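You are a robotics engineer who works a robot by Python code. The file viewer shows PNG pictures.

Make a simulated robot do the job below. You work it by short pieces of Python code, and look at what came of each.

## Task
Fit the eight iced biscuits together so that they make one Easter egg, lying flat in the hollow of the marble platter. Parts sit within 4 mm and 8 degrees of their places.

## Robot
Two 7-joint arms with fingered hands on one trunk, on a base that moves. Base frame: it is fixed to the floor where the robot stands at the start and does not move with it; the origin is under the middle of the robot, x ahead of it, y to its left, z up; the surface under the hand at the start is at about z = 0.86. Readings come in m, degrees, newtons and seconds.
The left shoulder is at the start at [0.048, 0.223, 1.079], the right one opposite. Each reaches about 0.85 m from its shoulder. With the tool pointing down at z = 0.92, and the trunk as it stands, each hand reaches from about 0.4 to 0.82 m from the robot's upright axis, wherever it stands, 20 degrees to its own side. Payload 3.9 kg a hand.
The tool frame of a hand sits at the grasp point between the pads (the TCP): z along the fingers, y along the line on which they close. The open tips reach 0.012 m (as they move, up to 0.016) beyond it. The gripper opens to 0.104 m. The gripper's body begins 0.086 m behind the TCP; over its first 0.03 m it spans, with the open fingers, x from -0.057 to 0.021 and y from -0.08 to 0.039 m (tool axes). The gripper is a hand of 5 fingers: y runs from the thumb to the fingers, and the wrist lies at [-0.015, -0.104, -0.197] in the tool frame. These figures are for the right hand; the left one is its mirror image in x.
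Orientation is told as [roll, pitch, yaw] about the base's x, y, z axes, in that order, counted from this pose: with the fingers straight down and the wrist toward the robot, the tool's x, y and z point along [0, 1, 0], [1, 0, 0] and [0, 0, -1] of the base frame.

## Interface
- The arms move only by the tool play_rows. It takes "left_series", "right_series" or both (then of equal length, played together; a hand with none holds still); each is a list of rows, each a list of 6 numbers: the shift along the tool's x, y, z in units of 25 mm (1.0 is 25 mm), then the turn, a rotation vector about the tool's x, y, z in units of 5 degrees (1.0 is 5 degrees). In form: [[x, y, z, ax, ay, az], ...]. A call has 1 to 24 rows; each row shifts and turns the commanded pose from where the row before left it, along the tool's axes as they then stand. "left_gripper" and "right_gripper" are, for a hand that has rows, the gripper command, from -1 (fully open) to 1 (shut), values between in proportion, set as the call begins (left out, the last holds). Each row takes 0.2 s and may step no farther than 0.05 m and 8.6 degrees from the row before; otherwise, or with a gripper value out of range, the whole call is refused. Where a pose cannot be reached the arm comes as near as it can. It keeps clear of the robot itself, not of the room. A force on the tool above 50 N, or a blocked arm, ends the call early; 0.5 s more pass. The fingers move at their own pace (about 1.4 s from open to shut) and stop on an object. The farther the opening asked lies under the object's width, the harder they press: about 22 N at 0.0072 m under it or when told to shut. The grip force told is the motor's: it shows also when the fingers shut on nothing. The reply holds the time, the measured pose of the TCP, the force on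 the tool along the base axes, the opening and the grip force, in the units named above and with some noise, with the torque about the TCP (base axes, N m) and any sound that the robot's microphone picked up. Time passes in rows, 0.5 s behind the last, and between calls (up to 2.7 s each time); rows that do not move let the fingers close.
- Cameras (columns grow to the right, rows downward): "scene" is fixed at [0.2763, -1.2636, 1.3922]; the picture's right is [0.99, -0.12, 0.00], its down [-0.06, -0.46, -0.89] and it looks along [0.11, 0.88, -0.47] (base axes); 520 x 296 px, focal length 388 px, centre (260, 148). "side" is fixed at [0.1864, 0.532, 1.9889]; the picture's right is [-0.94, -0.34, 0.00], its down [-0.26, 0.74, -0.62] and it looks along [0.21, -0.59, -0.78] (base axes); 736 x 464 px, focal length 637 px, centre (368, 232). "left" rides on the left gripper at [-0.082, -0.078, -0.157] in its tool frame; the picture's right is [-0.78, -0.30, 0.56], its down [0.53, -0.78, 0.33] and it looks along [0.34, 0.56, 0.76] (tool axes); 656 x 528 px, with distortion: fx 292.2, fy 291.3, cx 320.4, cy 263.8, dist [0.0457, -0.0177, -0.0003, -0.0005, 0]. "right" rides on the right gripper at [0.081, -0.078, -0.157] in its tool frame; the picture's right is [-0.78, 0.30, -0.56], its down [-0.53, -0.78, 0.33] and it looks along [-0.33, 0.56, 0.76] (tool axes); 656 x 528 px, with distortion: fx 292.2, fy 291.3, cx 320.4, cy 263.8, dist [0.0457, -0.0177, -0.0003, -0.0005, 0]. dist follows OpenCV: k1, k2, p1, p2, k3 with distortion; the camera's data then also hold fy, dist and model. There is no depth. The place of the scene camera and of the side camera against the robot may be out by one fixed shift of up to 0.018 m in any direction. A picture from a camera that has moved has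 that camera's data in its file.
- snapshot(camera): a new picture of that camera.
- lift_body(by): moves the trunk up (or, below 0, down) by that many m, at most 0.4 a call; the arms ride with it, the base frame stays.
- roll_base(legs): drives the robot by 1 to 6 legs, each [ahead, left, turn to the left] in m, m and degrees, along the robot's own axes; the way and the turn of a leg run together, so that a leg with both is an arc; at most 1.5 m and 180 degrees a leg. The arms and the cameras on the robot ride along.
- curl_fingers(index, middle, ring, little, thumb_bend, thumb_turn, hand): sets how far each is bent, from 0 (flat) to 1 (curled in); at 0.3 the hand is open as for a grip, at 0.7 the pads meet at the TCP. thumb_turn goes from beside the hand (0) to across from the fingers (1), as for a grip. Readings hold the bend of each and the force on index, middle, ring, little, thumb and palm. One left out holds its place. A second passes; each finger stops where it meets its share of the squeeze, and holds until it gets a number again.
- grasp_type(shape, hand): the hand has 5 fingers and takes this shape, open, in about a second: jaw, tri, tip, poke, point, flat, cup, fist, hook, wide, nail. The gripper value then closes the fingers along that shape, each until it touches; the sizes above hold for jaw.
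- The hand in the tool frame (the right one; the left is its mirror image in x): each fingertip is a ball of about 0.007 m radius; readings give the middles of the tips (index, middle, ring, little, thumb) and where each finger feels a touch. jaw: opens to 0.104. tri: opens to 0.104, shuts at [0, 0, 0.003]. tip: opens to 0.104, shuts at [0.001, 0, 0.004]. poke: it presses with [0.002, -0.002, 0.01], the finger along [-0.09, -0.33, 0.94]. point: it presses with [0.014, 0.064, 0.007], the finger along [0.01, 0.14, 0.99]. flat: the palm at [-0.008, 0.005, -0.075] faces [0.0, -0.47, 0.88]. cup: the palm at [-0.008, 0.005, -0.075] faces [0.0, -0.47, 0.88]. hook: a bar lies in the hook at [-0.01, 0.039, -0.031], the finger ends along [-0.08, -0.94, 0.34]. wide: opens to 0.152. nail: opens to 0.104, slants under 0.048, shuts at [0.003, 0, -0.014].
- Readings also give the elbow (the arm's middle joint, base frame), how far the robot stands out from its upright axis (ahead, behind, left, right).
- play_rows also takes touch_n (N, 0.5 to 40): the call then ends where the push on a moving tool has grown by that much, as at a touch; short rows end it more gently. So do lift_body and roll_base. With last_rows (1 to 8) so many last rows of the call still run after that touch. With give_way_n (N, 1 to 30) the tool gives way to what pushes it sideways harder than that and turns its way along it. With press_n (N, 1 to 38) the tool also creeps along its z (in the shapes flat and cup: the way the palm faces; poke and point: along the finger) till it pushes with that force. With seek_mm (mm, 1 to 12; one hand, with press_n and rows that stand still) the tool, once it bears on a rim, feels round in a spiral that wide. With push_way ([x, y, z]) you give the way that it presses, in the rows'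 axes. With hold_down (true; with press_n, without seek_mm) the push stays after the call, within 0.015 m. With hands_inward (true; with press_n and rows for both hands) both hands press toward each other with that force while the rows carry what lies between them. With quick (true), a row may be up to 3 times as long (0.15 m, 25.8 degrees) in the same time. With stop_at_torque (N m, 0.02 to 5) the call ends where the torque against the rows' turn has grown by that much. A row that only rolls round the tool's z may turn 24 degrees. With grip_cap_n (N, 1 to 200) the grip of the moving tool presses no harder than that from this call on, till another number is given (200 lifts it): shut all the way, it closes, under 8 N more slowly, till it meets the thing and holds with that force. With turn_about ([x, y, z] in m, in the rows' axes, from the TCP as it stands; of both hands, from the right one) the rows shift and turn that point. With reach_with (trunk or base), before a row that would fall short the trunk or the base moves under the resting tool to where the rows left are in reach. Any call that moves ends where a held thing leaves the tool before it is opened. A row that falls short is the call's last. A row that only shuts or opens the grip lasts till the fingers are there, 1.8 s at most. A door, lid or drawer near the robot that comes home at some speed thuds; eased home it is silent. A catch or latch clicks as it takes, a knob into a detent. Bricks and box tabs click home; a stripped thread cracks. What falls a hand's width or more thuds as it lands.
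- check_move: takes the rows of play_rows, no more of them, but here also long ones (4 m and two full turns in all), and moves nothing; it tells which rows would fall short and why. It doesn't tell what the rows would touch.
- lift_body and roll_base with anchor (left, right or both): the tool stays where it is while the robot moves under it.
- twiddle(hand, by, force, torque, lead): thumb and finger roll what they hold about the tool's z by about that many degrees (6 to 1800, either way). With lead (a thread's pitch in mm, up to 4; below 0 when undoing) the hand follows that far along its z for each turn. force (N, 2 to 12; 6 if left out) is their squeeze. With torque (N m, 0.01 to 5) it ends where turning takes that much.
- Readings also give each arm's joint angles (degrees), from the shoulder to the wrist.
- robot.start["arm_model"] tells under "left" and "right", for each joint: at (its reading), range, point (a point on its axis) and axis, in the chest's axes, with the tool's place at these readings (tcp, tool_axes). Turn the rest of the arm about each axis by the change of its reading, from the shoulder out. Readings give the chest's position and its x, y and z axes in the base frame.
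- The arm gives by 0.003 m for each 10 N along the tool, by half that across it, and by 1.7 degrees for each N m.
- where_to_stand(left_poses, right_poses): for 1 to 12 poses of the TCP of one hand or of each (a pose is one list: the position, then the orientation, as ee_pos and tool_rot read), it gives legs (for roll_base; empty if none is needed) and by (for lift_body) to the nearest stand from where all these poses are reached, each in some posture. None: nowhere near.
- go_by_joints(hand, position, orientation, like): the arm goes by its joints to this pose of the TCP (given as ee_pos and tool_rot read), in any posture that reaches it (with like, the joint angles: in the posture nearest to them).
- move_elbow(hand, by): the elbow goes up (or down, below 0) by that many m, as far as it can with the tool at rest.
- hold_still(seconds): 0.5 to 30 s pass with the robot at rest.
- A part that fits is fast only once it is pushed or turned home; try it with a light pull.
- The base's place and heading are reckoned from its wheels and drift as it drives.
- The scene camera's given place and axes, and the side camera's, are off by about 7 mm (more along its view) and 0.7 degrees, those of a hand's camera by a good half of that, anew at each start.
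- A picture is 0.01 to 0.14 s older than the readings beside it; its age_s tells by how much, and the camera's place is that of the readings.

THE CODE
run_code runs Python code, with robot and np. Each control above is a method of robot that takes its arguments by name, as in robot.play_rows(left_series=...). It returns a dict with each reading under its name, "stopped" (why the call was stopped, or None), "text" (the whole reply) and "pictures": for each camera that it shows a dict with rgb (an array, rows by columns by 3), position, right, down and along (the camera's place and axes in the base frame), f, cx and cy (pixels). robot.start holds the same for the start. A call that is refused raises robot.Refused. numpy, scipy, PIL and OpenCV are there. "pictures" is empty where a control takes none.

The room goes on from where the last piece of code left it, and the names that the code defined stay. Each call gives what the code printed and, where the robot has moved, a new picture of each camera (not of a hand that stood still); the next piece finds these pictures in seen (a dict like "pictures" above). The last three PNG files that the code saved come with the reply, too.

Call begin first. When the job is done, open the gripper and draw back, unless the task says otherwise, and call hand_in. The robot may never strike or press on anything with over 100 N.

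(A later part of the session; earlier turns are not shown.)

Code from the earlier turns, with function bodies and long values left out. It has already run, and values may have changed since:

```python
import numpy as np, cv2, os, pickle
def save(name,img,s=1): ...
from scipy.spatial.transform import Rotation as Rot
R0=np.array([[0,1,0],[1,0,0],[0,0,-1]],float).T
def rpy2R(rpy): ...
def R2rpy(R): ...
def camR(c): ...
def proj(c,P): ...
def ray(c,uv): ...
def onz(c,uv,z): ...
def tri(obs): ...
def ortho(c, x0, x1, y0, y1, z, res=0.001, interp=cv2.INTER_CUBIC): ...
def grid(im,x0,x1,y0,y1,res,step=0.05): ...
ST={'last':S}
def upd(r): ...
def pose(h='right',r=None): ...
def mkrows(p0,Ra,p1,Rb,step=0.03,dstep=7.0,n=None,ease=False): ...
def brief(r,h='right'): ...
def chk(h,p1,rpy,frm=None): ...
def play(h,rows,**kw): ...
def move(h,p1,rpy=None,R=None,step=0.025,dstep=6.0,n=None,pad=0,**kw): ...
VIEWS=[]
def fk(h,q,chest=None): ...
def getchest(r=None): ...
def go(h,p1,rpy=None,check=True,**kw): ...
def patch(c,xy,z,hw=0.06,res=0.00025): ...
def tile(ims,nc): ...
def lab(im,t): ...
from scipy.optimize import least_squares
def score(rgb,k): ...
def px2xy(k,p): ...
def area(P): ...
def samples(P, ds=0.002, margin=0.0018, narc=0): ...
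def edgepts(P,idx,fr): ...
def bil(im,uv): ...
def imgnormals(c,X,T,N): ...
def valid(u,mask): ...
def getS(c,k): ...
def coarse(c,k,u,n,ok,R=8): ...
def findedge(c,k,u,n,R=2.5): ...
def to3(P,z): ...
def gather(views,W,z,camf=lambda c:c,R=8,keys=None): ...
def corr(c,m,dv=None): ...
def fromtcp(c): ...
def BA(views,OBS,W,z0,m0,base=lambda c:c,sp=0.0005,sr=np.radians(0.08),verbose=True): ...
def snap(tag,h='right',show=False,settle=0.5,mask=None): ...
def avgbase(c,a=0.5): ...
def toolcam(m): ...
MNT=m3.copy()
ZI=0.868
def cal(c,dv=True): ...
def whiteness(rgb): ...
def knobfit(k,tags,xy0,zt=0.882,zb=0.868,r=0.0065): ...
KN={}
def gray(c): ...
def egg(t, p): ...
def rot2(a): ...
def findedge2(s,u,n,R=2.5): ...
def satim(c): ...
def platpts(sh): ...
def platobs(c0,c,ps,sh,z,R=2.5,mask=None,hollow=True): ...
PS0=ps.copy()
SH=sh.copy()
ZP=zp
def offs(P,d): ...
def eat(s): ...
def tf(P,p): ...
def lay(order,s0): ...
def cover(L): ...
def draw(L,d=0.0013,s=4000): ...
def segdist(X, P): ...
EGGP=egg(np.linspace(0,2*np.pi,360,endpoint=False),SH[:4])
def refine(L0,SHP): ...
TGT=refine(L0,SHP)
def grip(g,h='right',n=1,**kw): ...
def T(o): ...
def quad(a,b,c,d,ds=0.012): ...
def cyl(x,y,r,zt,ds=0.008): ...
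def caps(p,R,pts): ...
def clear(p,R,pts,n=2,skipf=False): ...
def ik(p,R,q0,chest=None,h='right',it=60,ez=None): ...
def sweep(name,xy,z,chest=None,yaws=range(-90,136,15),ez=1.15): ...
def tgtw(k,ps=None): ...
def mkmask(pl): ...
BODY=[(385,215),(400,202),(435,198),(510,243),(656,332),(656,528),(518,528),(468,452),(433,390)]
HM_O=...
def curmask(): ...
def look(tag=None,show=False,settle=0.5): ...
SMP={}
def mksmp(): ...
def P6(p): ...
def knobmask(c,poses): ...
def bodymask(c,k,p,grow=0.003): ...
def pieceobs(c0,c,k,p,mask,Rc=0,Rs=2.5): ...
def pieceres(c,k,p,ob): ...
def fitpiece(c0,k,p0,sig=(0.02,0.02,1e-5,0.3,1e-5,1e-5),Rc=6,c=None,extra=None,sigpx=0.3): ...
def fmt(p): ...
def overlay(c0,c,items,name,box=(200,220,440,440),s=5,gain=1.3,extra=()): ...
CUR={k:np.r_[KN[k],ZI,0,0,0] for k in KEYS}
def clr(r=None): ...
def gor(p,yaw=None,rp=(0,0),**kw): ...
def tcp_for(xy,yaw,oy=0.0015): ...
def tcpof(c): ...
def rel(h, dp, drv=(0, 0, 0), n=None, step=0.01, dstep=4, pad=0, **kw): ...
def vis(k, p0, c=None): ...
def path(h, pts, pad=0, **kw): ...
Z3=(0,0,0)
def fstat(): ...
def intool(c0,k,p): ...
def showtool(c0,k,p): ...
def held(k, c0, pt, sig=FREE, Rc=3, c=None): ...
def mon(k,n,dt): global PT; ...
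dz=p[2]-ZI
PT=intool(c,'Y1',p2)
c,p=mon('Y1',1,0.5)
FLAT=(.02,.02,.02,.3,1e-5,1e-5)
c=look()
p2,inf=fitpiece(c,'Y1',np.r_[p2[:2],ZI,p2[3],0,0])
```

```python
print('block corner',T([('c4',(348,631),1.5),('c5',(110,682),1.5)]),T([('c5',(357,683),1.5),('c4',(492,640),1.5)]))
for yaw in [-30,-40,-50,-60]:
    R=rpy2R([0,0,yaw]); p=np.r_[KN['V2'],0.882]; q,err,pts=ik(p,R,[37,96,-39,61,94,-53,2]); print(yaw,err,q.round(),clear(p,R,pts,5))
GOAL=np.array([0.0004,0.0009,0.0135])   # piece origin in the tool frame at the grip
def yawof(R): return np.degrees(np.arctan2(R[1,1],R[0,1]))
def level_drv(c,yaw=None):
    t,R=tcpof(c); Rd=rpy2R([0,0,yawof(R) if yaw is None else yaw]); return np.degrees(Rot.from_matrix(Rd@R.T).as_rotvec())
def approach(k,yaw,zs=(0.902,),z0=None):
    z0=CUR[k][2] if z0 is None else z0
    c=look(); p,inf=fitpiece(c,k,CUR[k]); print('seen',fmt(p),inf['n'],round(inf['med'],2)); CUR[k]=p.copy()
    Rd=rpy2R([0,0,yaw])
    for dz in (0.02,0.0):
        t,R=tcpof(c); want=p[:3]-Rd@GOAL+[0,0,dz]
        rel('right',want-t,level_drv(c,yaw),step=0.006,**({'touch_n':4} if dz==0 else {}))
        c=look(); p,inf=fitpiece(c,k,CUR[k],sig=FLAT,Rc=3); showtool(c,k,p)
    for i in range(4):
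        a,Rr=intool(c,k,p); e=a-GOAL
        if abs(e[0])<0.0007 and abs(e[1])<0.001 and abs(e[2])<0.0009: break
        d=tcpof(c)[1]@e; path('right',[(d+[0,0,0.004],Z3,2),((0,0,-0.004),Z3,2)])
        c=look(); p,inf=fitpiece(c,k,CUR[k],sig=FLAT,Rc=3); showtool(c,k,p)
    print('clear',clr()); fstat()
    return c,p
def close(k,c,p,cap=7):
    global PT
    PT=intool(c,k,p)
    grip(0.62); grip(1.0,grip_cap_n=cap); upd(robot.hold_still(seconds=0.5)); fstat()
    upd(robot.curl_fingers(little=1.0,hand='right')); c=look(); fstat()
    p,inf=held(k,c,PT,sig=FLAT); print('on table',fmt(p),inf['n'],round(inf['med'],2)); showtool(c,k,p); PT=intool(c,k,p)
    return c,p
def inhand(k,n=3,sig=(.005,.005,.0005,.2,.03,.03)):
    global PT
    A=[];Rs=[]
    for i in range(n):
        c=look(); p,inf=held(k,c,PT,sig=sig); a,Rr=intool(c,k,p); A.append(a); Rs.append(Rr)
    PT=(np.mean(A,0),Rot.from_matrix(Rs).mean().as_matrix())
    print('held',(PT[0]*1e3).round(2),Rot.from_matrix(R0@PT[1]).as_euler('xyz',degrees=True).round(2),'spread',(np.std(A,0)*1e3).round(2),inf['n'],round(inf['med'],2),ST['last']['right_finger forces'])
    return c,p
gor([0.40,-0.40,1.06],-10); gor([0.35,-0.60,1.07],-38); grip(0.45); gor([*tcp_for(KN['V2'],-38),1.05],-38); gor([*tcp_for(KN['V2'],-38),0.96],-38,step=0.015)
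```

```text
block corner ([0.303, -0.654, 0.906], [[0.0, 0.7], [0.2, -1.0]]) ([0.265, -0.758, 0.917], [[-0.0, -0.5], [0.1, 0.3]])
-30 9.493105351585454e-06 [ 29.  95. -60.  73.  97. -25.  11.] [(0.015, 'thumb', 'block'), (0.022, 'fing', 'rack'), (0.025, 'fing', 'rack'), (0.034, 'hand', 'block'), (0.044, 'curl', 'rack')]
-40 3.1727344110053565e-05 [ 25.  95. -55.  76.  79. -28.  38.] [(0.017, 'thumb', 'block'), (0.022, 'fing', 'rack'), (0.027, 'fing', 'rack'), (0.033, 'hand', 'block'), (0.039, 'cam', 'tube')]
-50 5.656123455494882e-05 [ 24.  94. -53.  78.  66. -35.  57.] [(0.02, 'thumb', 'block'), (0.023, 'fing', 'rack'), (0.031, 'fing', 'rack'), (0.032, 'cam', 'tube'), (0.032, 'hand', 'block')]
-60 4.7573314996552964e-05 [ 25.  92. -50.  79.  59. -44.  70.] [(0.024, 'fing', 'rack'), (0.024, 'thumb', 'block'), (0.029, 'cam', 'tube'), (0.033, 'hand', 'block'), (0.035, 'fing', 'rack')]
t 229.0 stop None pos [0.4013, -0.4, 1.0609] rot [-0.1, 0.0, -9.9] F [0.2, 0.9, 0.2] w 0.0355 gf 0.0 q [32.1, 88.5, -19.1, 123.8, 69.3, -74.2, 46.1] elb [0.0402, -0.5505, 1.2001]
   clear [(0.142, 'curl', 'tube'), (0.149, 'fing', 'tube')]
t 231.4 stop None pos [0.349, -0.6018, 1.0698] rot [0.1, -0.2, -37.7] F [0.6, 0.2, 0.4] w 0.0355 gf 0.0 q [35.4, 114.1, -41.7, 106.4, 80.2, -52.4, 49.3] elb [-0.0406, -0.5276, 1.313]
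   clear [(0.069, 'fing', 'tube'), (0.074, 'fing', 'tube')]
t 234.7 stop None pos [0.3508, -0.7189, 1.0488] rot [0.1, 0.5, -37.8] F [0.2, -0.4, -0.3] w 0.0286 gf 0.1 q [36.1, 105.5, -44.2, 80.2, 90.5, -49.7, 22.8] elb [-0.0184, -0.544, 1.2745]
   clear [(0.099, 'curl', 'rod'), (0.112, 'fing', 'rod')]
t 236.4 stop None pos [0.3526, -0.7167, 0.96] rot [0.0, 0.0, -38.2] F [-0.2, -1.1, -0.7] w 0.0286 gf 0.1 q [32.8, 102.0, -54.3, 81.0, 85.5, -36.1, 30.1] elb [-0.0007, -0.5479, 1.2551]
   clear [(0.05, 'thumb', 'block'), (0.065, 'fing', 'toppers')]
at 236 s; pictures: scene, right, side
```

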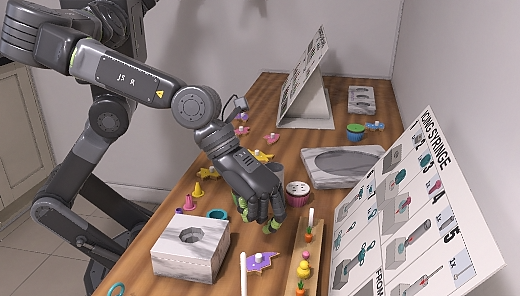

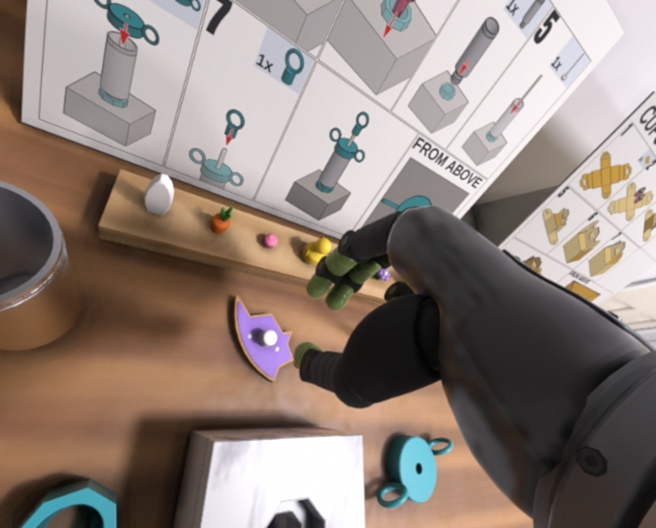

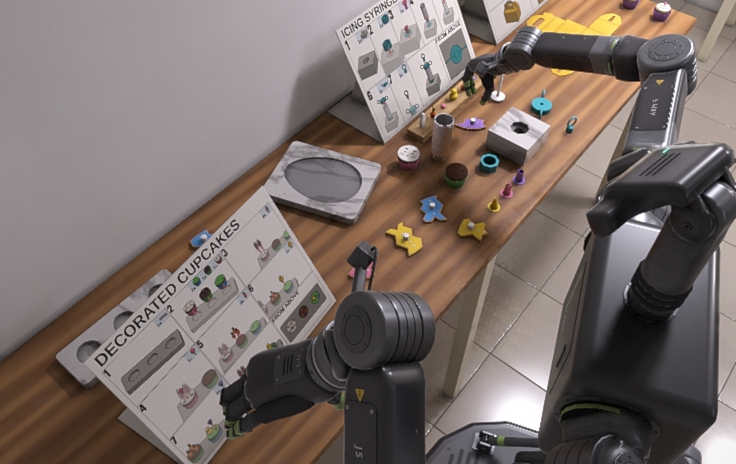

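```python
HM_O=HM_O|mkmask([(303,285),(301,297),(306,310),(322,312),(335,322),(338,340),(312,334),(294,336),(289,360),(300,385),(400,390),(400,202),(344,224),(309,264)])
c,p=approach('V2',-38)
overlay(c,cal(c),[('V2',p,(0,255,0),0)],'ov.png',gain=1)
```

```text
seen [352.0 -719.2 868.0 mm, th -0.06, tilt -0.00 -0.00] 110 0.12
  in tool [ 1.14  1.28 33.99] rpy [ 1.000e-02 -0.000e+00  3.791e+01]
  in tool [ 1.    0.37 12.21] rpy [-0.08  0.07 37.44]
  in tool [ 0.48  1.2  12.44] rpy [-0.04  0.06 37.53]
  in tool [ 0.18  1.17 15.15] rpy [-3.000e-02  7.000e-02  3.746e+01]
  in tool [ 0.73 -0.54 10.33] rpy [-0.07  0.1  37.83]
  in tool [-0.37  1.46 15.96] rpy [-0.05  0.08 37.45]
clear [(0.016, 'thumb', 'block'), (0.025, 'fing', 'rack')]
  w 0.0286 gf 0.1 ff [0.0, 0.0, 0.0, 0.0, 0.0, 0.0] F [-0.25, 0.29, 0.09] tips [[0.0086, 0.0206, 0.0036], [-0.0087, 0.0217, 0.0037], [0.0, -0.0218, 0.0034]] touch None
at 248 s; pictures: scene, right, side, ov.png
```

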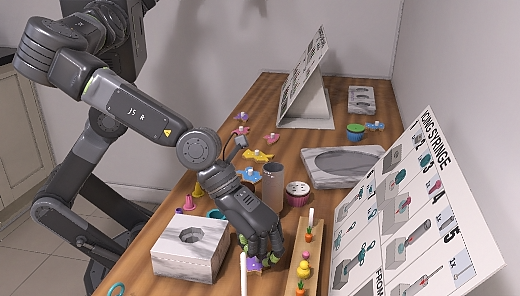

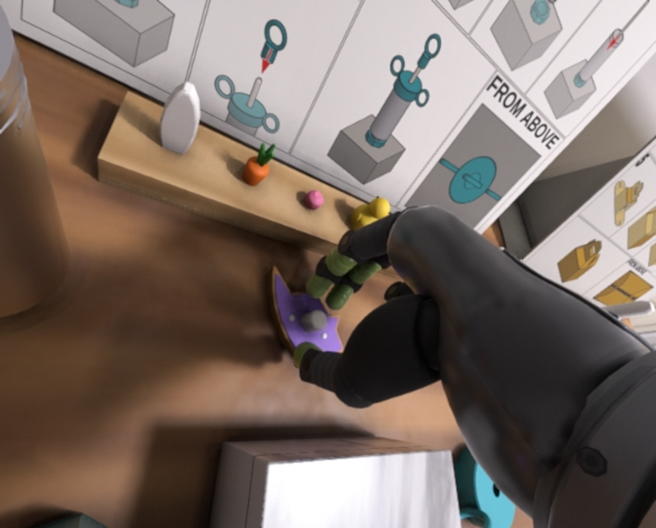

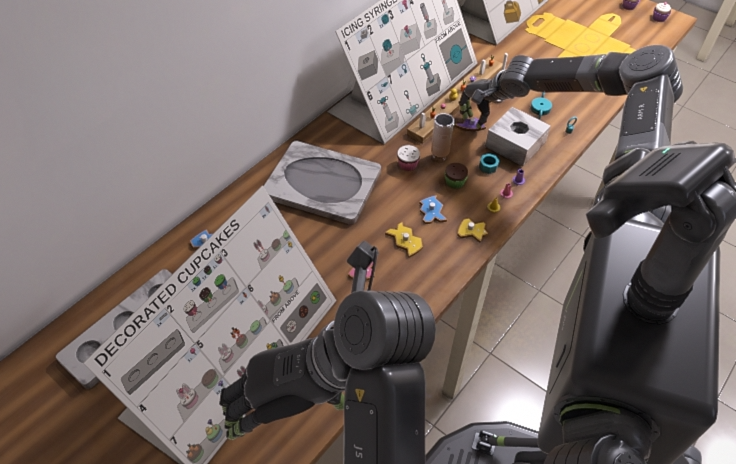

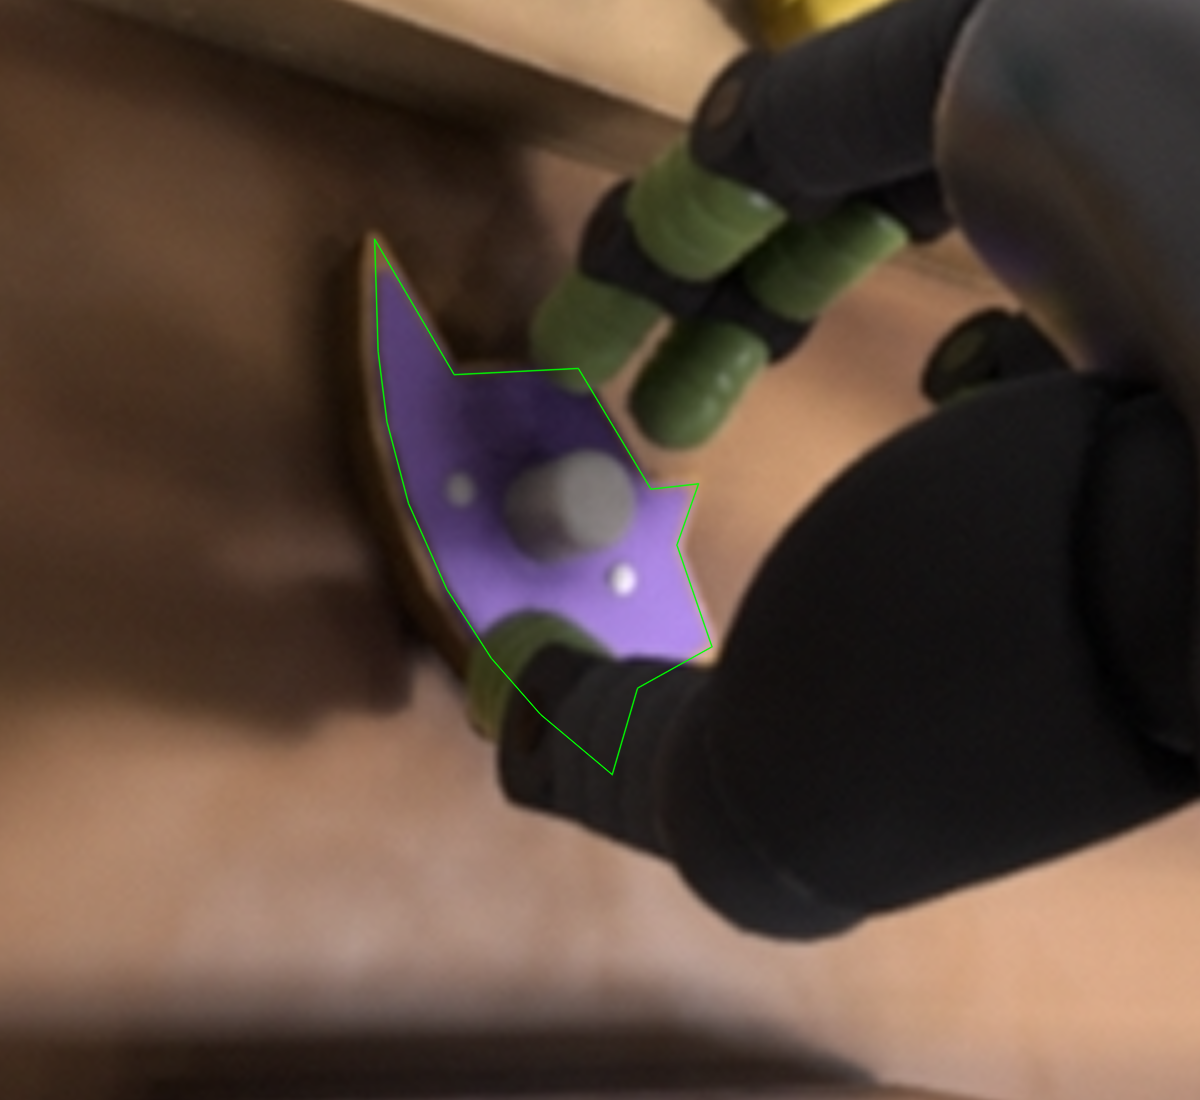

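```python
for c_ in VIEWS[-7:]:
    p0=CUR['V2'].copy(); p0[2]=ZI
    p,inf=fitpiece(c_,'V2',p0,sig=(.02,.02,.0003,.3,1e-5,1e-5),Rc=3); pf,inf2=fitpiece(c_,'V2',p0,sig=FLAT,Rc=3)
    print((tcpof(c_)[0]*1e3).round(1),fmt(p),inf['n'],round(inf['med'],2),(intool(c_,'V2',p)[0]*1e3).round(1),'free',fmt(pf),round(inf2['med'],2),(inf2['sd'][2]*1e3).round(2))
```

```text
[ 351.9 -717.6  959.9] [352.0 -718.7 869.2 mm, th -0.06, tilt -0.00 -0.00] 109 0.06 [-0.8  0.6 90.6] free [352.0 -718.6 869.4 mm, th -0.07, tilt -0.00 -0.00] 0.06 0.36
[ 350.4 -718.5  902. ] [352.1 -718.4 868.0 mm, th -0.29, tilt -0.00 0.00] 73 0.08 [ 1.1  1.3 34. ] free [352.1 -718.4 868.0 mm, th -0.28, tilt -0.00 0.00] 0.08 0.46
[ 351.6 -719.   881.8] [352.9 -719.2 868.0 mm, th -0.39, tilt -0.00 -0.00] 46 0.08 [ 0.6  1.1 13.8] free [352.5 -718.5 869.6 mm, th -0.23, tilt -0.00 -0.00] 0.08 1.98
[ 351.2 -717.4  882.8] [352.9 -719.0 868.1 mm, th -0.44, tilt -0.00 -0.00] 45 0.07 [-0.2  2.3 14.8] free [352.4 -717.8 870.4 mm, th -0.16, tilt -0.00 -0.00] 0.06 1.93
[ 350.4 -717.8  884.1] [351.6 -718.8 868.1 mm, th -0.28, tilt -0.00 -0.00] 47 0.09 [-0.1  1.6 16. ] free [351.4 -718.3 869.0 mm, th -0.21, tilt -0.00 -0.00] 0.09 2.07
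[ 351.4 -717.7  882. ] [352.2 -718.5 868.1 mm, th -0.21, tilt -0.00 -0.00] 44 0.11 [-0.3  1.1 13.9] free [351.5 -716.7 871.7 mm, th 0.22, tilt -0.00 -0.00] 0.06 2.05
[ 351.6 -716.9  885.3] [352.8 -718.7 868.1 mm, th -0.37, tilt -0.00 -0.00] 47 0.08 [-0.7  2.  17.2] free [352.5 -718.1 869.4 mm, th -0.24, tilt -0.00 -0.00] 0.09 0.91
at 248 s; pictures: none, as the robot has not moved
```

```python
ONT=(.02,.02,.0003,.3,1e-5,1e-5)
def ontable(k,c,p0=None,z=ZI):
    p0=(CUR[k] if p0 is None else p0).copy(); p0[2]=z; p0[4:]=0
    return fitpiece(c,k,p0,sig=ONT,Rc=3)
def centre(k,c,p,z=ZI):
    for i in range(4):
        a,Rr=intool(c,k,p); e=a-GOAL
        if abs(e[0])<0.0008 and abs(e[1])<0.0011 and abs(e[2])<0.0011: break
        d=tcpof(c)[1]@e*0.8; path('right',[(d+[0,0,0.004],Z3,2),((0,0,-0.004),Z3,2)])
        c=look(); p,inf=ontable(k,c,p,z); showtool(c,k,p)
    print('clear',clr()); fstat(); return c,p
def approach(k,yaw,z=ZI):
    c=look(); p=CUR[k].copy(); p[2]=z; p,inf=fitpiece(c,k,p); print('seen',fmt(p),inf['n'],round(inf['med'],2)); CUR[k]=p.copy()
    Rd=rpy2R([0,0,yaw])
    for dz in (0.02,0.0):
        t,R=tcpof(c); want=p[:3]-Rd@GOAL+[0,0,dz+(0.0005 if dz==0 else 0)]
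        rel('right',want-t,level_drv(c,yaw),step=0.006,**({'touch_n':4} if dz==0 else {}))
        c=look(); p,inf=ontable(k,c,p,z); showtool(c,k,p)
    return centre(k,c,p,z)
def close(k,c,p,cap=7):
    global PT
    z=p[2]
    grip(0.62); grip(1.0,grip_cap_n=cap); upd(robot.hold_still(seconds=0.5)); fstat()
    upd(robot.curl_fingers(little=1.0,hand='right')); c=look(); fstat()
    p,inf=ontable(k,c,p,z); print('on table',fmt(p),inf['n'],round(inf['med'],2)); showtool(c,k,p); PT=intool(c,k,p)
    return c,p
def fitheld(k,c0,pt,c=None,st=(0.001,0.001,0.00025),sr=(0.025,0.025,0.15),Rc=2):
    # fit in the tool frame, turning about the grip point
    tc=toolcam(MNT); G=np.array([0,0,0.009]); g0=pt[0]+pt[1]@G; X,T_,N=SMP[k][:3]
    def mk(x): R=Rot.from_rotvec(x[3:]).as_matrix()@pt[1]; return g0+x[:3]-R@G,R
    x=np.zeros(6); sig=np.r_[st,sr]; a_=np.linspace(0,2*np.pi,16,endpoint=False)
    for it in range(4):
        t,R=mk(x); mask=c0['mask'].copy()
        u=proj(tc,np.vstack([np.c_[0.008*np.cos(a_),0.008*np.sin(a_),np.full(16,z)] for z in(0,0.015)])@R.T+t); cv2.fillConvexPoly(mask,cv2.convexHull(np.round(u).astype(np.int32)),1)
        u,n=imgnormals(tc,X@R.T+t,T_@R.T,N@R.T); ok=valid(u,mask)
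        if it==0 and Rc:
            v,dx,dy=coarse(c0,k,u,n,ok,Rc); u=u+[dx,dy]
        e,gm,good=findedge(c0,k,u,n,3.0 if it<2 else 2.0); ok&=good&(gm>0.25*np.median(gm[ok]))&(gm>4)&valid(e,mask)
        def res(x):
            t,R=mk(x); return np.r_[((proj(tc,X[ok]@R.T+t)-e[ok])*n[ok]).sum(1)/0.3,x/sig]
        o=least_squares(res,x,x_scale='jac',loss='cauchy' if it>1 else 'soft_l1',f_scale=1.5); x=o.x
    return mk(x),dict(n=int(ok.sum()),med=float(np.median(abs(o.fun[:-6]))*0.3),sd=np.sqrt(np.diag(np.linalg.inv(o.jac.T@o.jac))))
def ptstr(pt): return '%s %s'%((pt[0]*1e3).round(2),Rot.from_matrix(R0@pt[1]).as_euler('xyz',degrees=True).round(2))
def topose(R,t):
    z=R[:,2]; ax=np.cross([0,0,1],z); tilt=ax/max(np.linalg.norm(ax),1e-12)*np.arccos(np.clip(z[2],-1,1))
    Rz=Rot.from_rotvec(tilt).as_matrix().T@R; return np.r_[t,np.arctan2(Rz[1,0],Rz[0,0]),tilt[:2]]
def heldpose(c,pt):
    # piece pose in the frame of the (corrected) camera c
    tc=toolcam(MNT); Rt=camR(c).T@camR(tc); t=c['position']-Rt@tc['position']
    return topose(Rt@pt[1],t+Rt@pt[0])
def inhand(k,n=2,show=True):
    global PT
    A=[]
    for i in range(n):
        c=look(); pt,inf=fitheld(k,c,PT); A.append(pt); print('  held',ptstr(pt),inf['n'],round(inf['med'],2),(inf['sd']*[1e3,1e3,1e3,57,57,57]).round(2),ST['last']['right_finger forces'])
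    PT=(np.mean([a[0] for a in A],0),Rot.from_matrix([a[1] for a in A]).mean().as_matrix())
    p=heldpose(cal(c),PT); print('  at',fmt(p))
    if show: overlay(c,cal(c),[(k,p,(0,255,0),0)],'ov.png',gain=1.1)
    return c,p
c=look(); p,inf=ontable('V2',c); c,p=centre('V2',c,p)
c,p=close('V2',c,p)
rel('right',(0,0,0.008),n=3); c,p=inhand('V2')
```

```text
in tool [ 0.3   1.89 14.92] rpy [-0.07  0.13 37.14]
  in tool [ 0.78  0.72 13.74] rpy [-0.1   0.08 37.12]
clear [(0.015, 'thumb', 'block'), (0.023, 'fing', 'rack')]
  w 0.0286 gf 0.0 ff [0.0, 0.0, 0.0, 0.0, 0.1, 0.1] F [-0.15, -0.39, -0.15] tips [[0.0086, 0.0206, 0.0036], [-0.0087, 0.0217, 0.0037], [0.0, -0.0218, 0.0034]] touch None 
  w 0.0036 gf 5.6 ff [3.7, 1.2, 0.1, 0.0, 5.3, 0.1] F [-0.03, -0.14, 1.02] tips [[0.0101, 0.0103, 0.0042], [-0.0077, 0.0068, 0.0035], [0.0, -0.0106, 0.0033]] touch [[0.0073, 0.006, 0.0042], [-0.0031, 0.0037, 0.0032], None, None, [0.0021, -0.0061, 0.0042]] 
  w 0.0081 gf 5.1 ff [3.8, 1.2, 0.1, 0.0, 5.6, 0.0] F [-0.25, -0.43, 0.95] tips [[0.0101, 0.0103, 0.0042], [-0.0082, 0.0058, 0.003], [-0.0005, -0.0101, 0.0031]] touch [[0.0068, 0.0072, 0.0039], [-0.0024, 0.0054, 0.003], None, None, [0.0025, -0.0053, 0.0049]] 
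on table [355.6 -717.9 868.1 mm, th 5.26, tilt -0.00 -0.00] 53 0.09
  in tool [ 2.98  2.44 14.  ] rpy [-0.1   0.08 42.92]
  held [ 2.73  2.52 13.99] [-2.63  0.57 42.82] 55 0.12 [0.3  0.22 0.25 1.72 2.1  1.21] [3.9, 1.3, 0.0, 0.0, 4.7, 0.0]
  held [ 2.86  2.54 14.  ] [-2.3   0.69 42.73] 55 0.08 [0.27 0.2  0.25 1.5  1.95 1.09] [3.9, 1.2, 0.0, 0.0, 4.7, 0.0]
  at [355.7 -717.3 874.6 mm, th 5.10, tilt -2.49 0.35]
at 258 s; pictures: scene, right, side, ov.png
```

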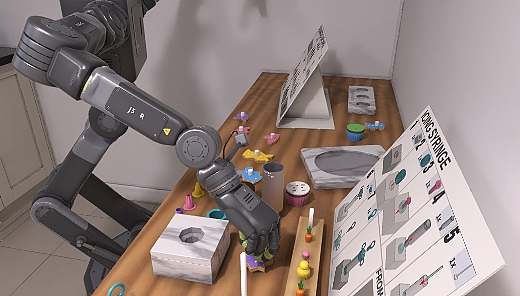

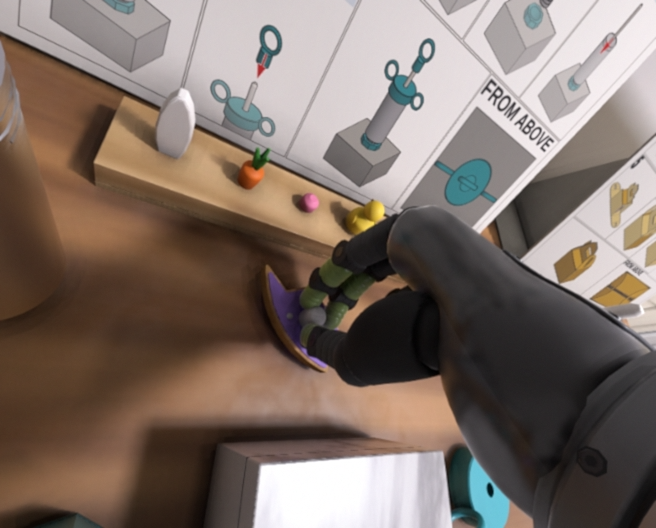

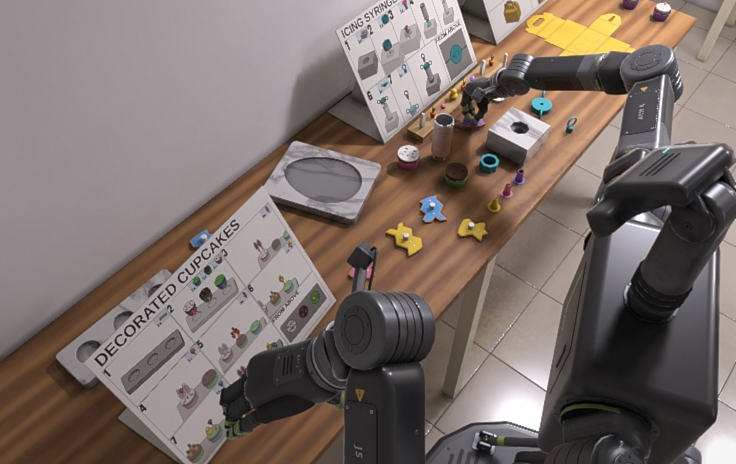

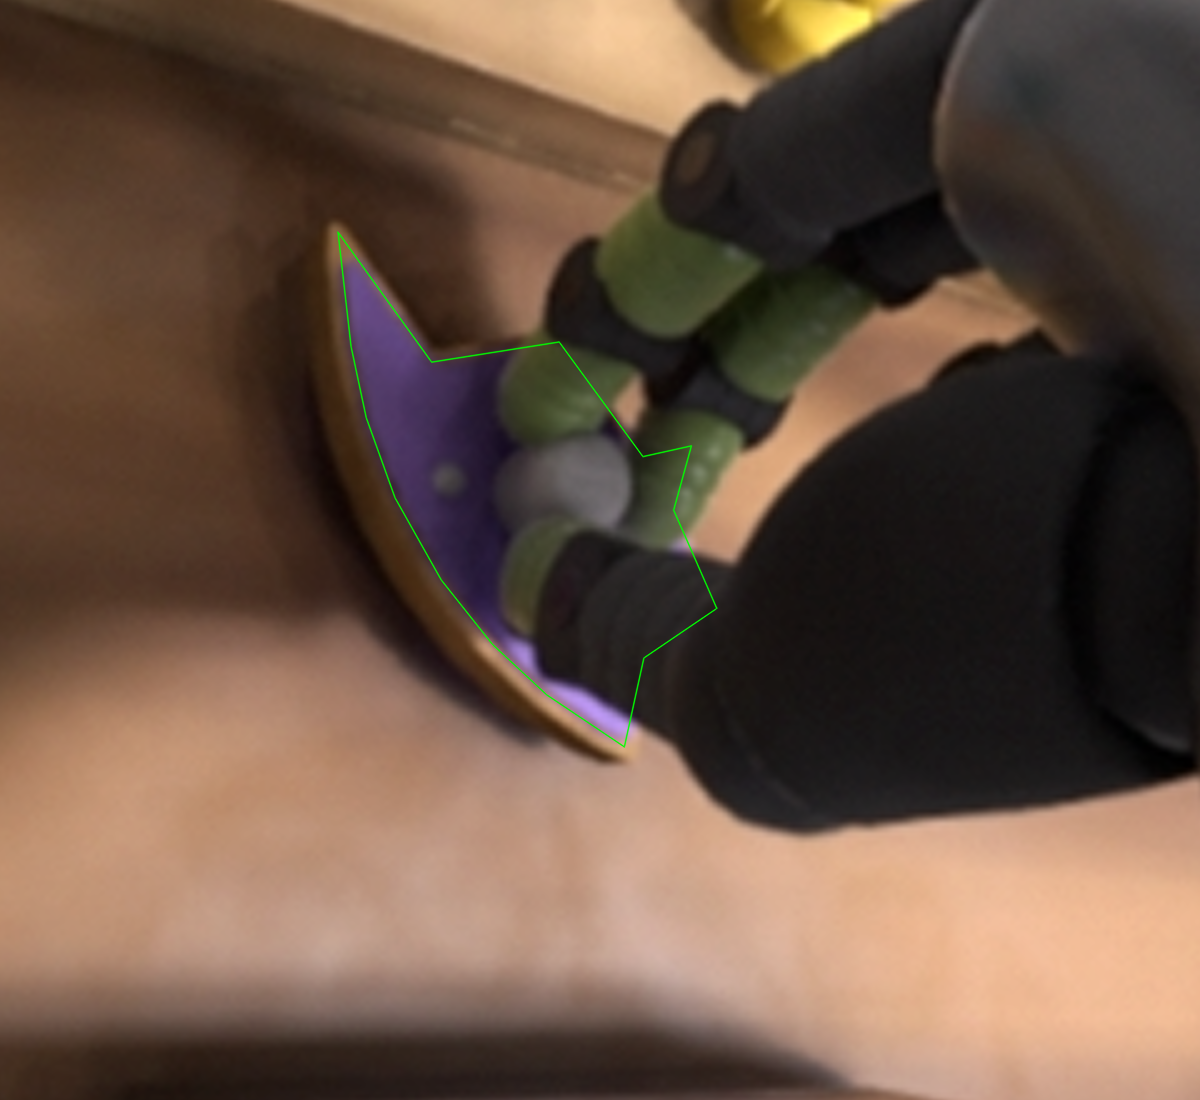

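```python
HM_G=mkmask([(296,303),(298,291),(305,287),(306,276),(316,267),(329,257),(333,244),(345,236)]+BODY[:-1]+[(436,381),(400,390),(358,393),(343,387),(336,378),(331,368),(307,357),(303,349),(298,341),(299,315)])
PS=PS0.copy(); PLACED={}   # name -> pose in platter frame (x,y,theta)
ZH=0.8835  # icing height in the hollow, to be measured
def w6(q,z=None): return np.r_[tf(np.array(q)[None,:2],PS)[0],ZH if z is None else z,q[2]+PS[2],0,0]
def toplat(p): return np.r_[rot2(-PS[2])@(p[:2]-PS[:2]),p[3]-PS[2]]
def locate(c0,heldk=None,pt=None,use=None,sp=0.0006,sr=np.radians(0.07),R0_=3.0,verbose=False):
    base=cal(c0); dv=np.zeros(6); sig=np.array([sr]*3+[sp]*3); use=PLACED if use is None else use
    E,N,O,ON=platpts(SH); Rr=rot2(PS[2])
    for it in range(3):
        c=corr(base,np.zeros(6),dv); mask=c0['mask'].copy()
        if heldk: mask|=bodymask(c,heldk,heldpose(c,pt))
        mask|=knobmask(c,[w6(q) for q in use.values()])
        mp=mask.copy()
        for k,q in use.items(): mp|=bodymask(c,k,w6(q))
        obs=platobs(c0,c,PS,SH,ZP,R=R0_ if it==0 else 2.0,mask=mp)
        def res(d):
            c=corr(base,np.zeros(6),d)
            return np.concatenate([((proj(c,to3((O if kind else E)[idx]@Rr.T+PS[:2],ZP))-e)*n).sum(1)/0.35 for kind,idx,e,n in obs]+[d/sig])
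        o=least_squares(res,dv,x_scale=sig,loss='soft_l1' if it==0 else 'cauchy',f_scale=1.2); dv=o.x
    c=corr(base,np.zeros(6),dv); sd=np.sqrt(np.diag(np.linalg.inv(o.jac.T@o.jac)))
    if verbose: print('  locate dv',np.degrees(dv[:3]).round(2),(dv[3:]*1e3).round(2),'n',[len(x[1]) for x in obs],'med %.2f'%(np.median(abs(o.fun[:-6]))*0.35),'sd',(sd[3:]*1e3).round(2))
    return c,mask
def hollow3(z=None): return to3(tf(EGGP,PS),ZP if z is None else z)
def plat3():
    hx,hy,ox=SH[4:7]; t=np.linspace(0,1,12)[:,None]; C=np.array([[hx+ox,hy],[-hx+ox,hy],[-hx+ox,-hy],[hx+ox,-hy]])
    return to3(tf(np.vstack([C[i]*(1-t)+C[(i+1)%4]*t for i in range(4)]),PS),ZP)
def wrap(a): return (a+np.pi)%(2*np.pi)-np.pi
def toolfor(q,zpiece,pt=None):
    # level tool pose that puts the held piece at platter pose q
    pt=pt or PT; w=w6(q,zpiece); th=topose(R0@pt[1],np.zeros(3))[3]; yaw=np.degrees(wrap(w[3]-th)); R=rpy2R([0,0,yaw])
    return w[:3]-R@pt[0],yaw
t,yaw=toolfor(TGT['V2'],0.92); print(t,yaw)
p0=pose()[0]
rel('right',(0,0,0.05),step=0.01); gor([p0[0],p0[1],1.07],-37,step=0.02); gor([0.44,-0.46,1.07],-15,step=0.02); gor([t[0],t[1],0.98],yaw,step=0.02); gor(t,yaw,step=0.012)
c,p=inhand('V2',show=False); cc,mask=locate(c,'V2',PT,verbose=True); p=heldpose(cc,PT); print(fmt(p),toplat(p),TGT['V2'])
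overlay(c,cc,[('V2',p,(0,255,0),0)],'ov.png',box=(80,100,480,528),s=3,gain=1.1,extra=[(hollow3(),(255,0,0)),(plat3(),(255,0,0))])
```

```text
[ 0.56850189 -0.37381742  0.93399206] -6.722027683928631
t 260.9 stop None pos [0.3533, -0.718, 1.0693] rot [0.1, 0.0, -37.3] F [-1.2, -0.2, -0.1] w 0.0081 gf 5.2 q [35.6, 106.0, -40.9, 79.7, 91.2, -52.0, 21.5] elb [-0.0171, -0.544, 1.2777]
   clear [(0.115, 'curl', 'rod'), (0.121, 'fing', 'rod')]
t 264.9 stop None pos [0.4389, -0.4605, 1.0686] rot [-0.2, 0.2, -15.1] F [-0.7, -0.7, -0.4] w 0.008 gf 5.2 q [36.9, 81.1, -18.7, 110.3, 66.1, -79.7, 37.5] elb [0.0661, -0.5442, 1.1701]
   clear [(0.113, 'fing', 'tube'), (0.116, 'thumb', 'tube')]
t 267.6 stop None pos [0.5677, -0.3727, 0.9792] rot [0.0, 0.2, -6.7] F [-0.3, 0.0, -0.9] w 0.008 gf 4.7 q [51.3, 51.0, -34.5, 90.6, 47.0, -78.3, 28.2] elb [0.1904, -0.4677, 1.0808]
   clear [(0.111, 'elbow', 'noz'), (0.117, 'elbow', 'table')]
t 268.8 stop None pos [0.5675, -0.3756, 0.9334] rot [0.0, -0.2, -6.7] F [-0.4, 0.2, 0.7] w 0.008 gf 3.9 q [46.2, 50.7, -35.0, 89.4, 44.6, -72.1, 28.7] elb [0.1817, -0.4669, 1.0636]
   clear [(0.098, 'elbow', 'noz'), (0.101, 'elbow', 'table')]
  held [ 2.32  2.5  13.99] [-3.93  1.23 43.23] 63 0.06 [0.23 0.18 0.24 0.94 1.69 0.89] [4.1, 1.4, 0.0, 0.1, 4.5, 0.0]
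  held [ 2.33  2.5  13.98] [-3.9   1.18 43.28] 64 0.07 [0.23 0.18 0.24 0.94 1.59 0.85] [4.0, 1.3, 0.0, 0.0, 4.6, 0.0]
  at [571.4 -372.9 920.3 mm, th 36.57, tilt -3.93 -1.59]
  locate dv [-0.02 -0.    0.  ] [-0.71 -0.45  0.01] n [52, 31] med 0.08 sd [0.24 0.27 0.26]
[570.6 -373.4 920.3 mm, th 36.56, tilt -3.93 -1.58] [-0.06734104  0.02508091  0.66188513] [-0.06664798  0.02712254  0.6532261 ]
at 270 s; pictures: scene, right, side, ov.png
```

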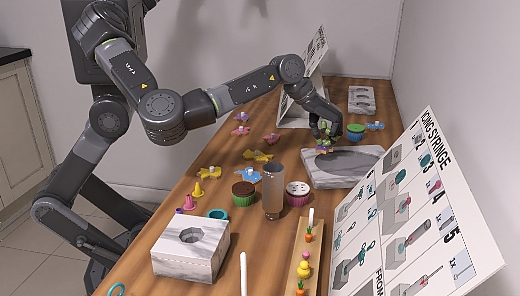

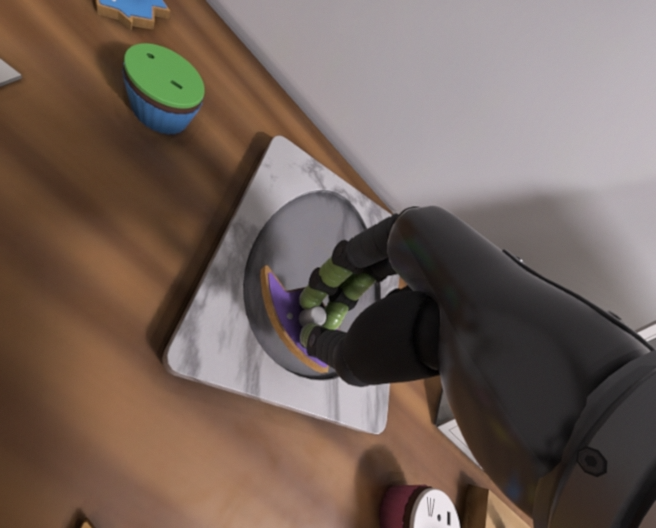

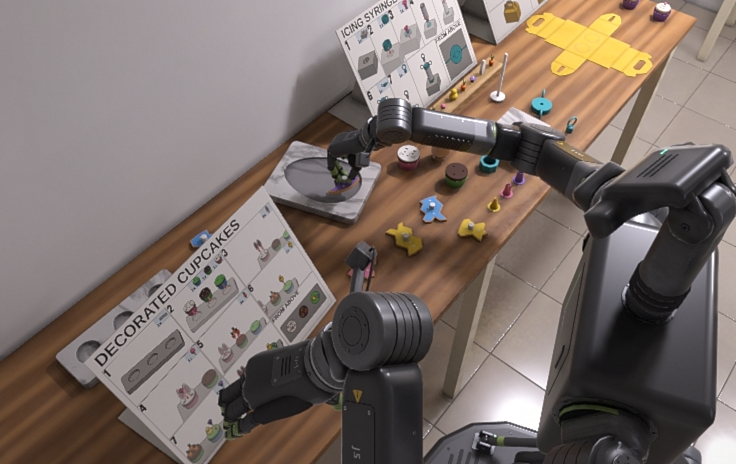

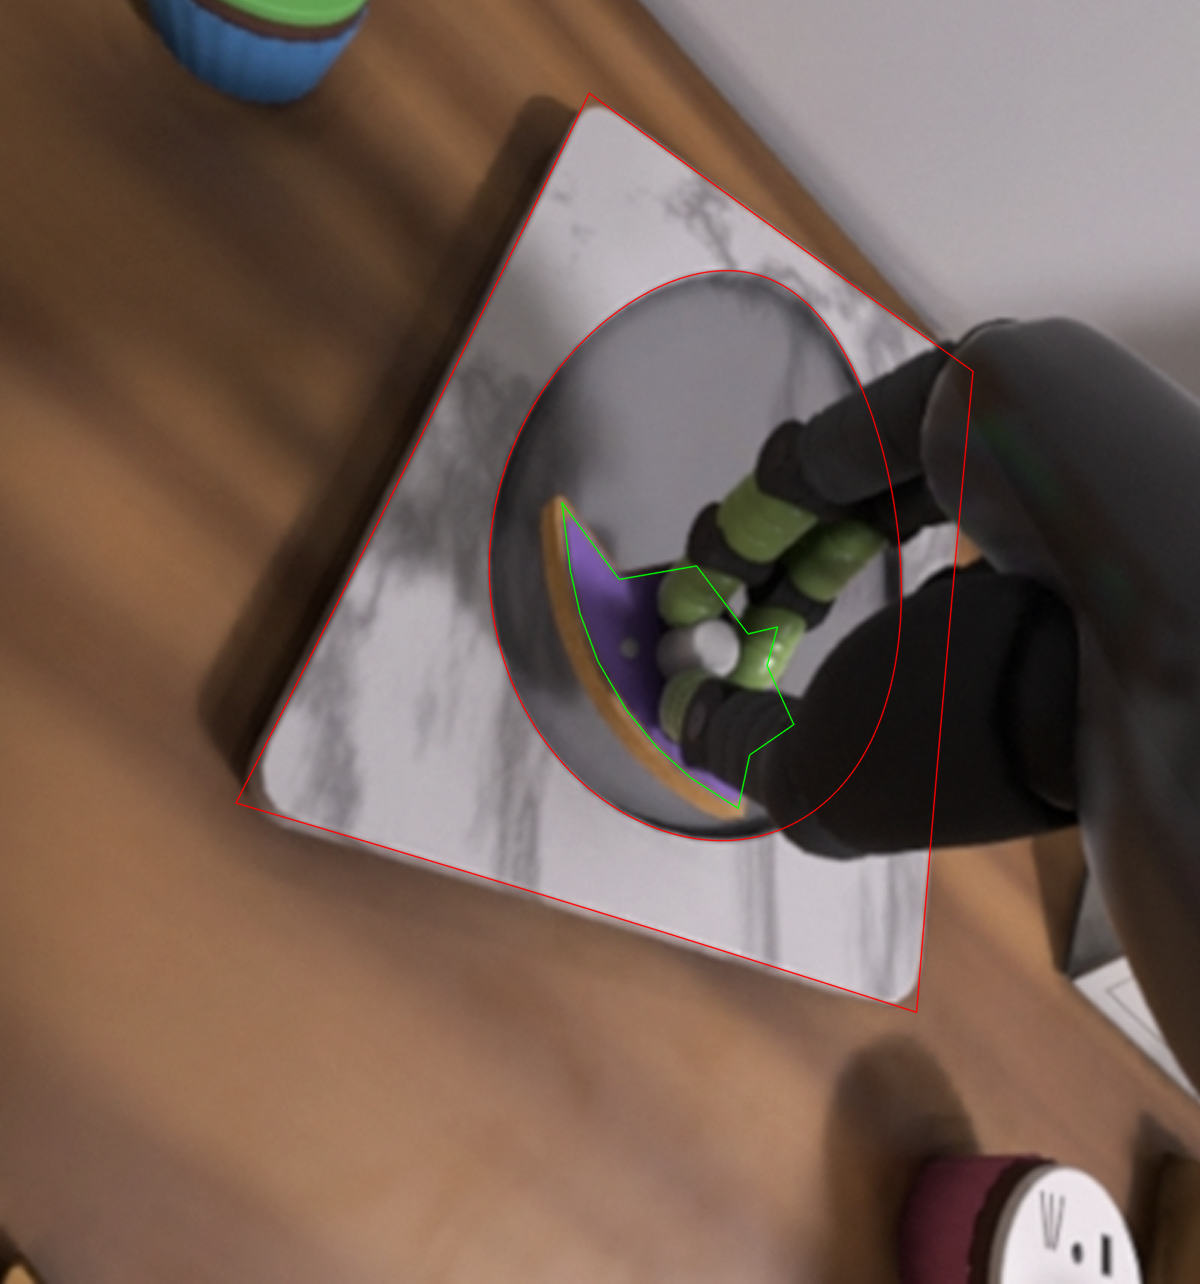

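```python
def measure(k,refit=True,verbose=False,st=(0.0006,0.0006,0.0002),sr=(0.02,0.02,0.1)):
    global PT
    c=look()
    if refit: PT,inf=fitheld(k,c,PT,st=st,sr=sr)
    cc,mask=locate(c,k,PT,verbose=verbose); p=heldpose(cc,PT); q=toplat(p); d=q-TGT[k]; r=ST['last']
    print('  %s off nominal dx %.2f dy %.2f dth %.2f | z %.1f tilt %.1f %.1f | F %s ff %s | n %d med %.2f | pt %s'%(k,d[0]*1e3,d[1]*1e3,np.degrees(wrap(d[2])),p[2]*1e3,np.degrees(p[4]),np.degrees(p[5]),r['right_mean force'],[r['right_finger forces'][i] for i in(0,1,4)],inf['n'] if refit else 0,inf['med'] if refit else 0,ptstr(PT)))
    return c,cc,p
def correction(c,p,q,z,lev=1.0,gain=1.0):
    w=w6(q,z); w[4:]=p[4:]*(1-lev); Rw,tw=P6(w); Rp,tp=P6(p); dR=Rot.from_matrix(Rw@Rp.T).as_rotvec()*gain
    t,R=tcpof(c); arm=R@PT[0]
    return (tw-tp)*gain+arm-Rot.from_rotvec(dR).apply(arm),np.degrees(dR)
def servo(k,q,z,tol=(0.0005,0.7),it=5,lev=1.0,hop=0.004,m=None):
    c,cc,p=m or measure(k)
    for i in range(it):
        d=toplat(p)-q
        if np.hypot(*d[:2])<tol[0] and abs(np.degrees(wrap(d[2])))<tol[1] and abs(p[2]-z)<0.0015 and (lev==0 or np.hypot(*p[4:])<np.radians(1.5)): break
        big=np.hypot(*d[:2])>0.0015 or abs(p[2]-z)>0.004
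        dp,drv=correction(c,p,q,z,lev if np.hypot(*p[4:])>np.radians(1.0) else 0,1.0 if big else 0.8)
        n=max(2,int(np.ceil(np.linalg.norm(dp+[0,0,hop])/0.006)),int(np.ceil(np.linalg.norm(drv)/3)))
        path('right',[(dp+[0,0,hop],drv,n),((0,0,-hop),Z3,2)]); c,cc,p=measure(k)
    return c,cc,p
def view(k,m,name='ov.png',box=(170,200,420,440)):
    c,cc,p=m; items=[(j,w6(q),(0,255,255),0) for j,q in PLACED.items()]+([(k,p,(0,255,0),0)] if k else [])
    overlay(c,cc,items,name,box=box,s=5,gain=1.2,extra=[(hollow3(),(255,0,0))])
def OFF(k,dx,dy,dth=0): return TGT[k]+np.array([dx*1e-3,dy*1e-3,np.radians(dth)])
m=servo('V2',OFF('V2',1.8,-1.8),0.895)
for i in range(12):
    rel('right',(0,0,-0.002 if m[2][2]>0.887 else -0.001),n=1); m=measure('V2')
    if ST['last']['right_mean force'][2]>0.9: break
view('V2',m)
```

```text
V2 off nominal dx -0.67 dy -2.06 dth 0.38 | z 920.3 tilt -4.3 -1.7 | F [0.27, 0.15, -0.18] ff [4.0, 1.2, 4.5] | n 63 med 0.08 | pt [ 2.31  2.53 13.98] [-4.32  1.3  43.13]
  V2 off nominal dx 1.99 dy -1.15 dth 0.03 | z 894.2 tilt -0.0 0.3 | F [0.16, 0.03, -0.04] ff [4.0, 1.2, 4.5] | n 64 med 0.08 | pt [ 2.57  2.65 13.98] [-4.03  1.49 42.89]
  V2 off nominal dx 2.50 dy -1.61 dth -0.11 | z 894.8 tilt -0.1 0.4 | F [-0.1, -0.18, -0.45] ff [4.0, 1.3, 4.4] | n 64 med 0.08 | pt [ 2.61  2.65 13.97] [-4.09  1.56 42.82]
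  V2 off nominal dx 1.97 dy -1.86 dth -0.17 | z 895.2 tilt -0.2 0.6 | F [-0.39, -0.17, 0.35] ff [4.0, 1.3, 4.6] | n 64 med 0.07 | pt [ 2.62  2.64 13.95] [-4.04  1.73 42.76]
  V2 off nominal dx 1.75 dy -1.95 dth -0.19 | z 892.9 tilt -0.3 0.5 | F [0.09, 0.27, -0.66] ff [4.0, 1.3, 4.5] | n 64 med 0.08 | pt [ 2.63  2.64 13.93] [-4.11  1.73 42.73]
  V2 off nominal dx 2.17 dy -1.28 dth -0.22 | z 891.1 tilt -0.2 0.6 | F [0.03, 0.24, -0.52] ff [4.1, 1.3, 4.6] | n 64 med 0.06 | pt [ 2.65  2.64 13.93] [-3.95  1.73 42.7 ]
  V2 off nominal dx 1.85 dy -1.64 dth -0.08 | z 888.7 tilt -0.0 0.6 | F [0.11, -0.06, 0.04] ff [4.0, 1.3, 4.6] | n 64 med 0.06 | pt [ 2.63  2.64 13.92] [-3.9   1.72 42.73]
  V2 off nominal dx 1.74 dy -1.57 dth -0.06 | z 887.0 tilt 0.2 0.7 | F [0.08, -0.18, -0.26] ff [4.0, 1.3, 4.5] | n 64 med 0.07 | pt [ 2.64  2.65 13.92] [-3.61  1.7  42.79]
  V2 off nominal dx 2.44 dy -1.62 dth -0.10 | z 886.0 tilt 0.2 0.7 | F [-0.1, 0.09, -0.13] ff [4.0, 1.3, 4.4] | n 64 med 0.05 | pt [ 2.64  2.64 13.92] [-3.62  1.65 42.81]
  V2 off nominal dx 2.43 dy -1.63 dth -0.07 | z 885.9 tilt 0.3 0.7 | F [0.01, 0.0, 0.17] ff [4.0, 1.2, 4.5] | n 64 med 0.05 | pt [ 2.66  2.65 13.92] [-3.56  1.59 42.84]
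  V2 off nominal dx 2.02 dy -1.93 dth 0.38 | z 884.4 tilt 0.4 0.4 | F [-0.2, -0.26, -0.14] ff [4.1, 1.3, 4.4] | n 63 med 0.06 | pt [ 2.54  2.69 13.91] [-3.61  1.33 43.29]
  V2 off nominal dx 2.01 dy -1.25 dth 0.57 | z 883.3 tilt 0.3 0.1 | F [0.09, -0.09, 0.15] ff [4.1, 1.2, 4.5] | n 61 med 0.07 | pt [ 2.37  2.78 13.9 ] [-3.84  1.15 43.49]
  V2 off nominal dx 1.88 dy -1.23 dth 0.57 | z 883.0 tilt 0.3 -0.4 | F [0.36, -0.33, 1.56] ff [5.4, 1.3, 4.5] | n 60 med 0.09 | pt [ 2.31  2.84 13.9 ] [-4.06  0.86 43.55]
at 285 s; pictures: scene, right, side, ov.png
```

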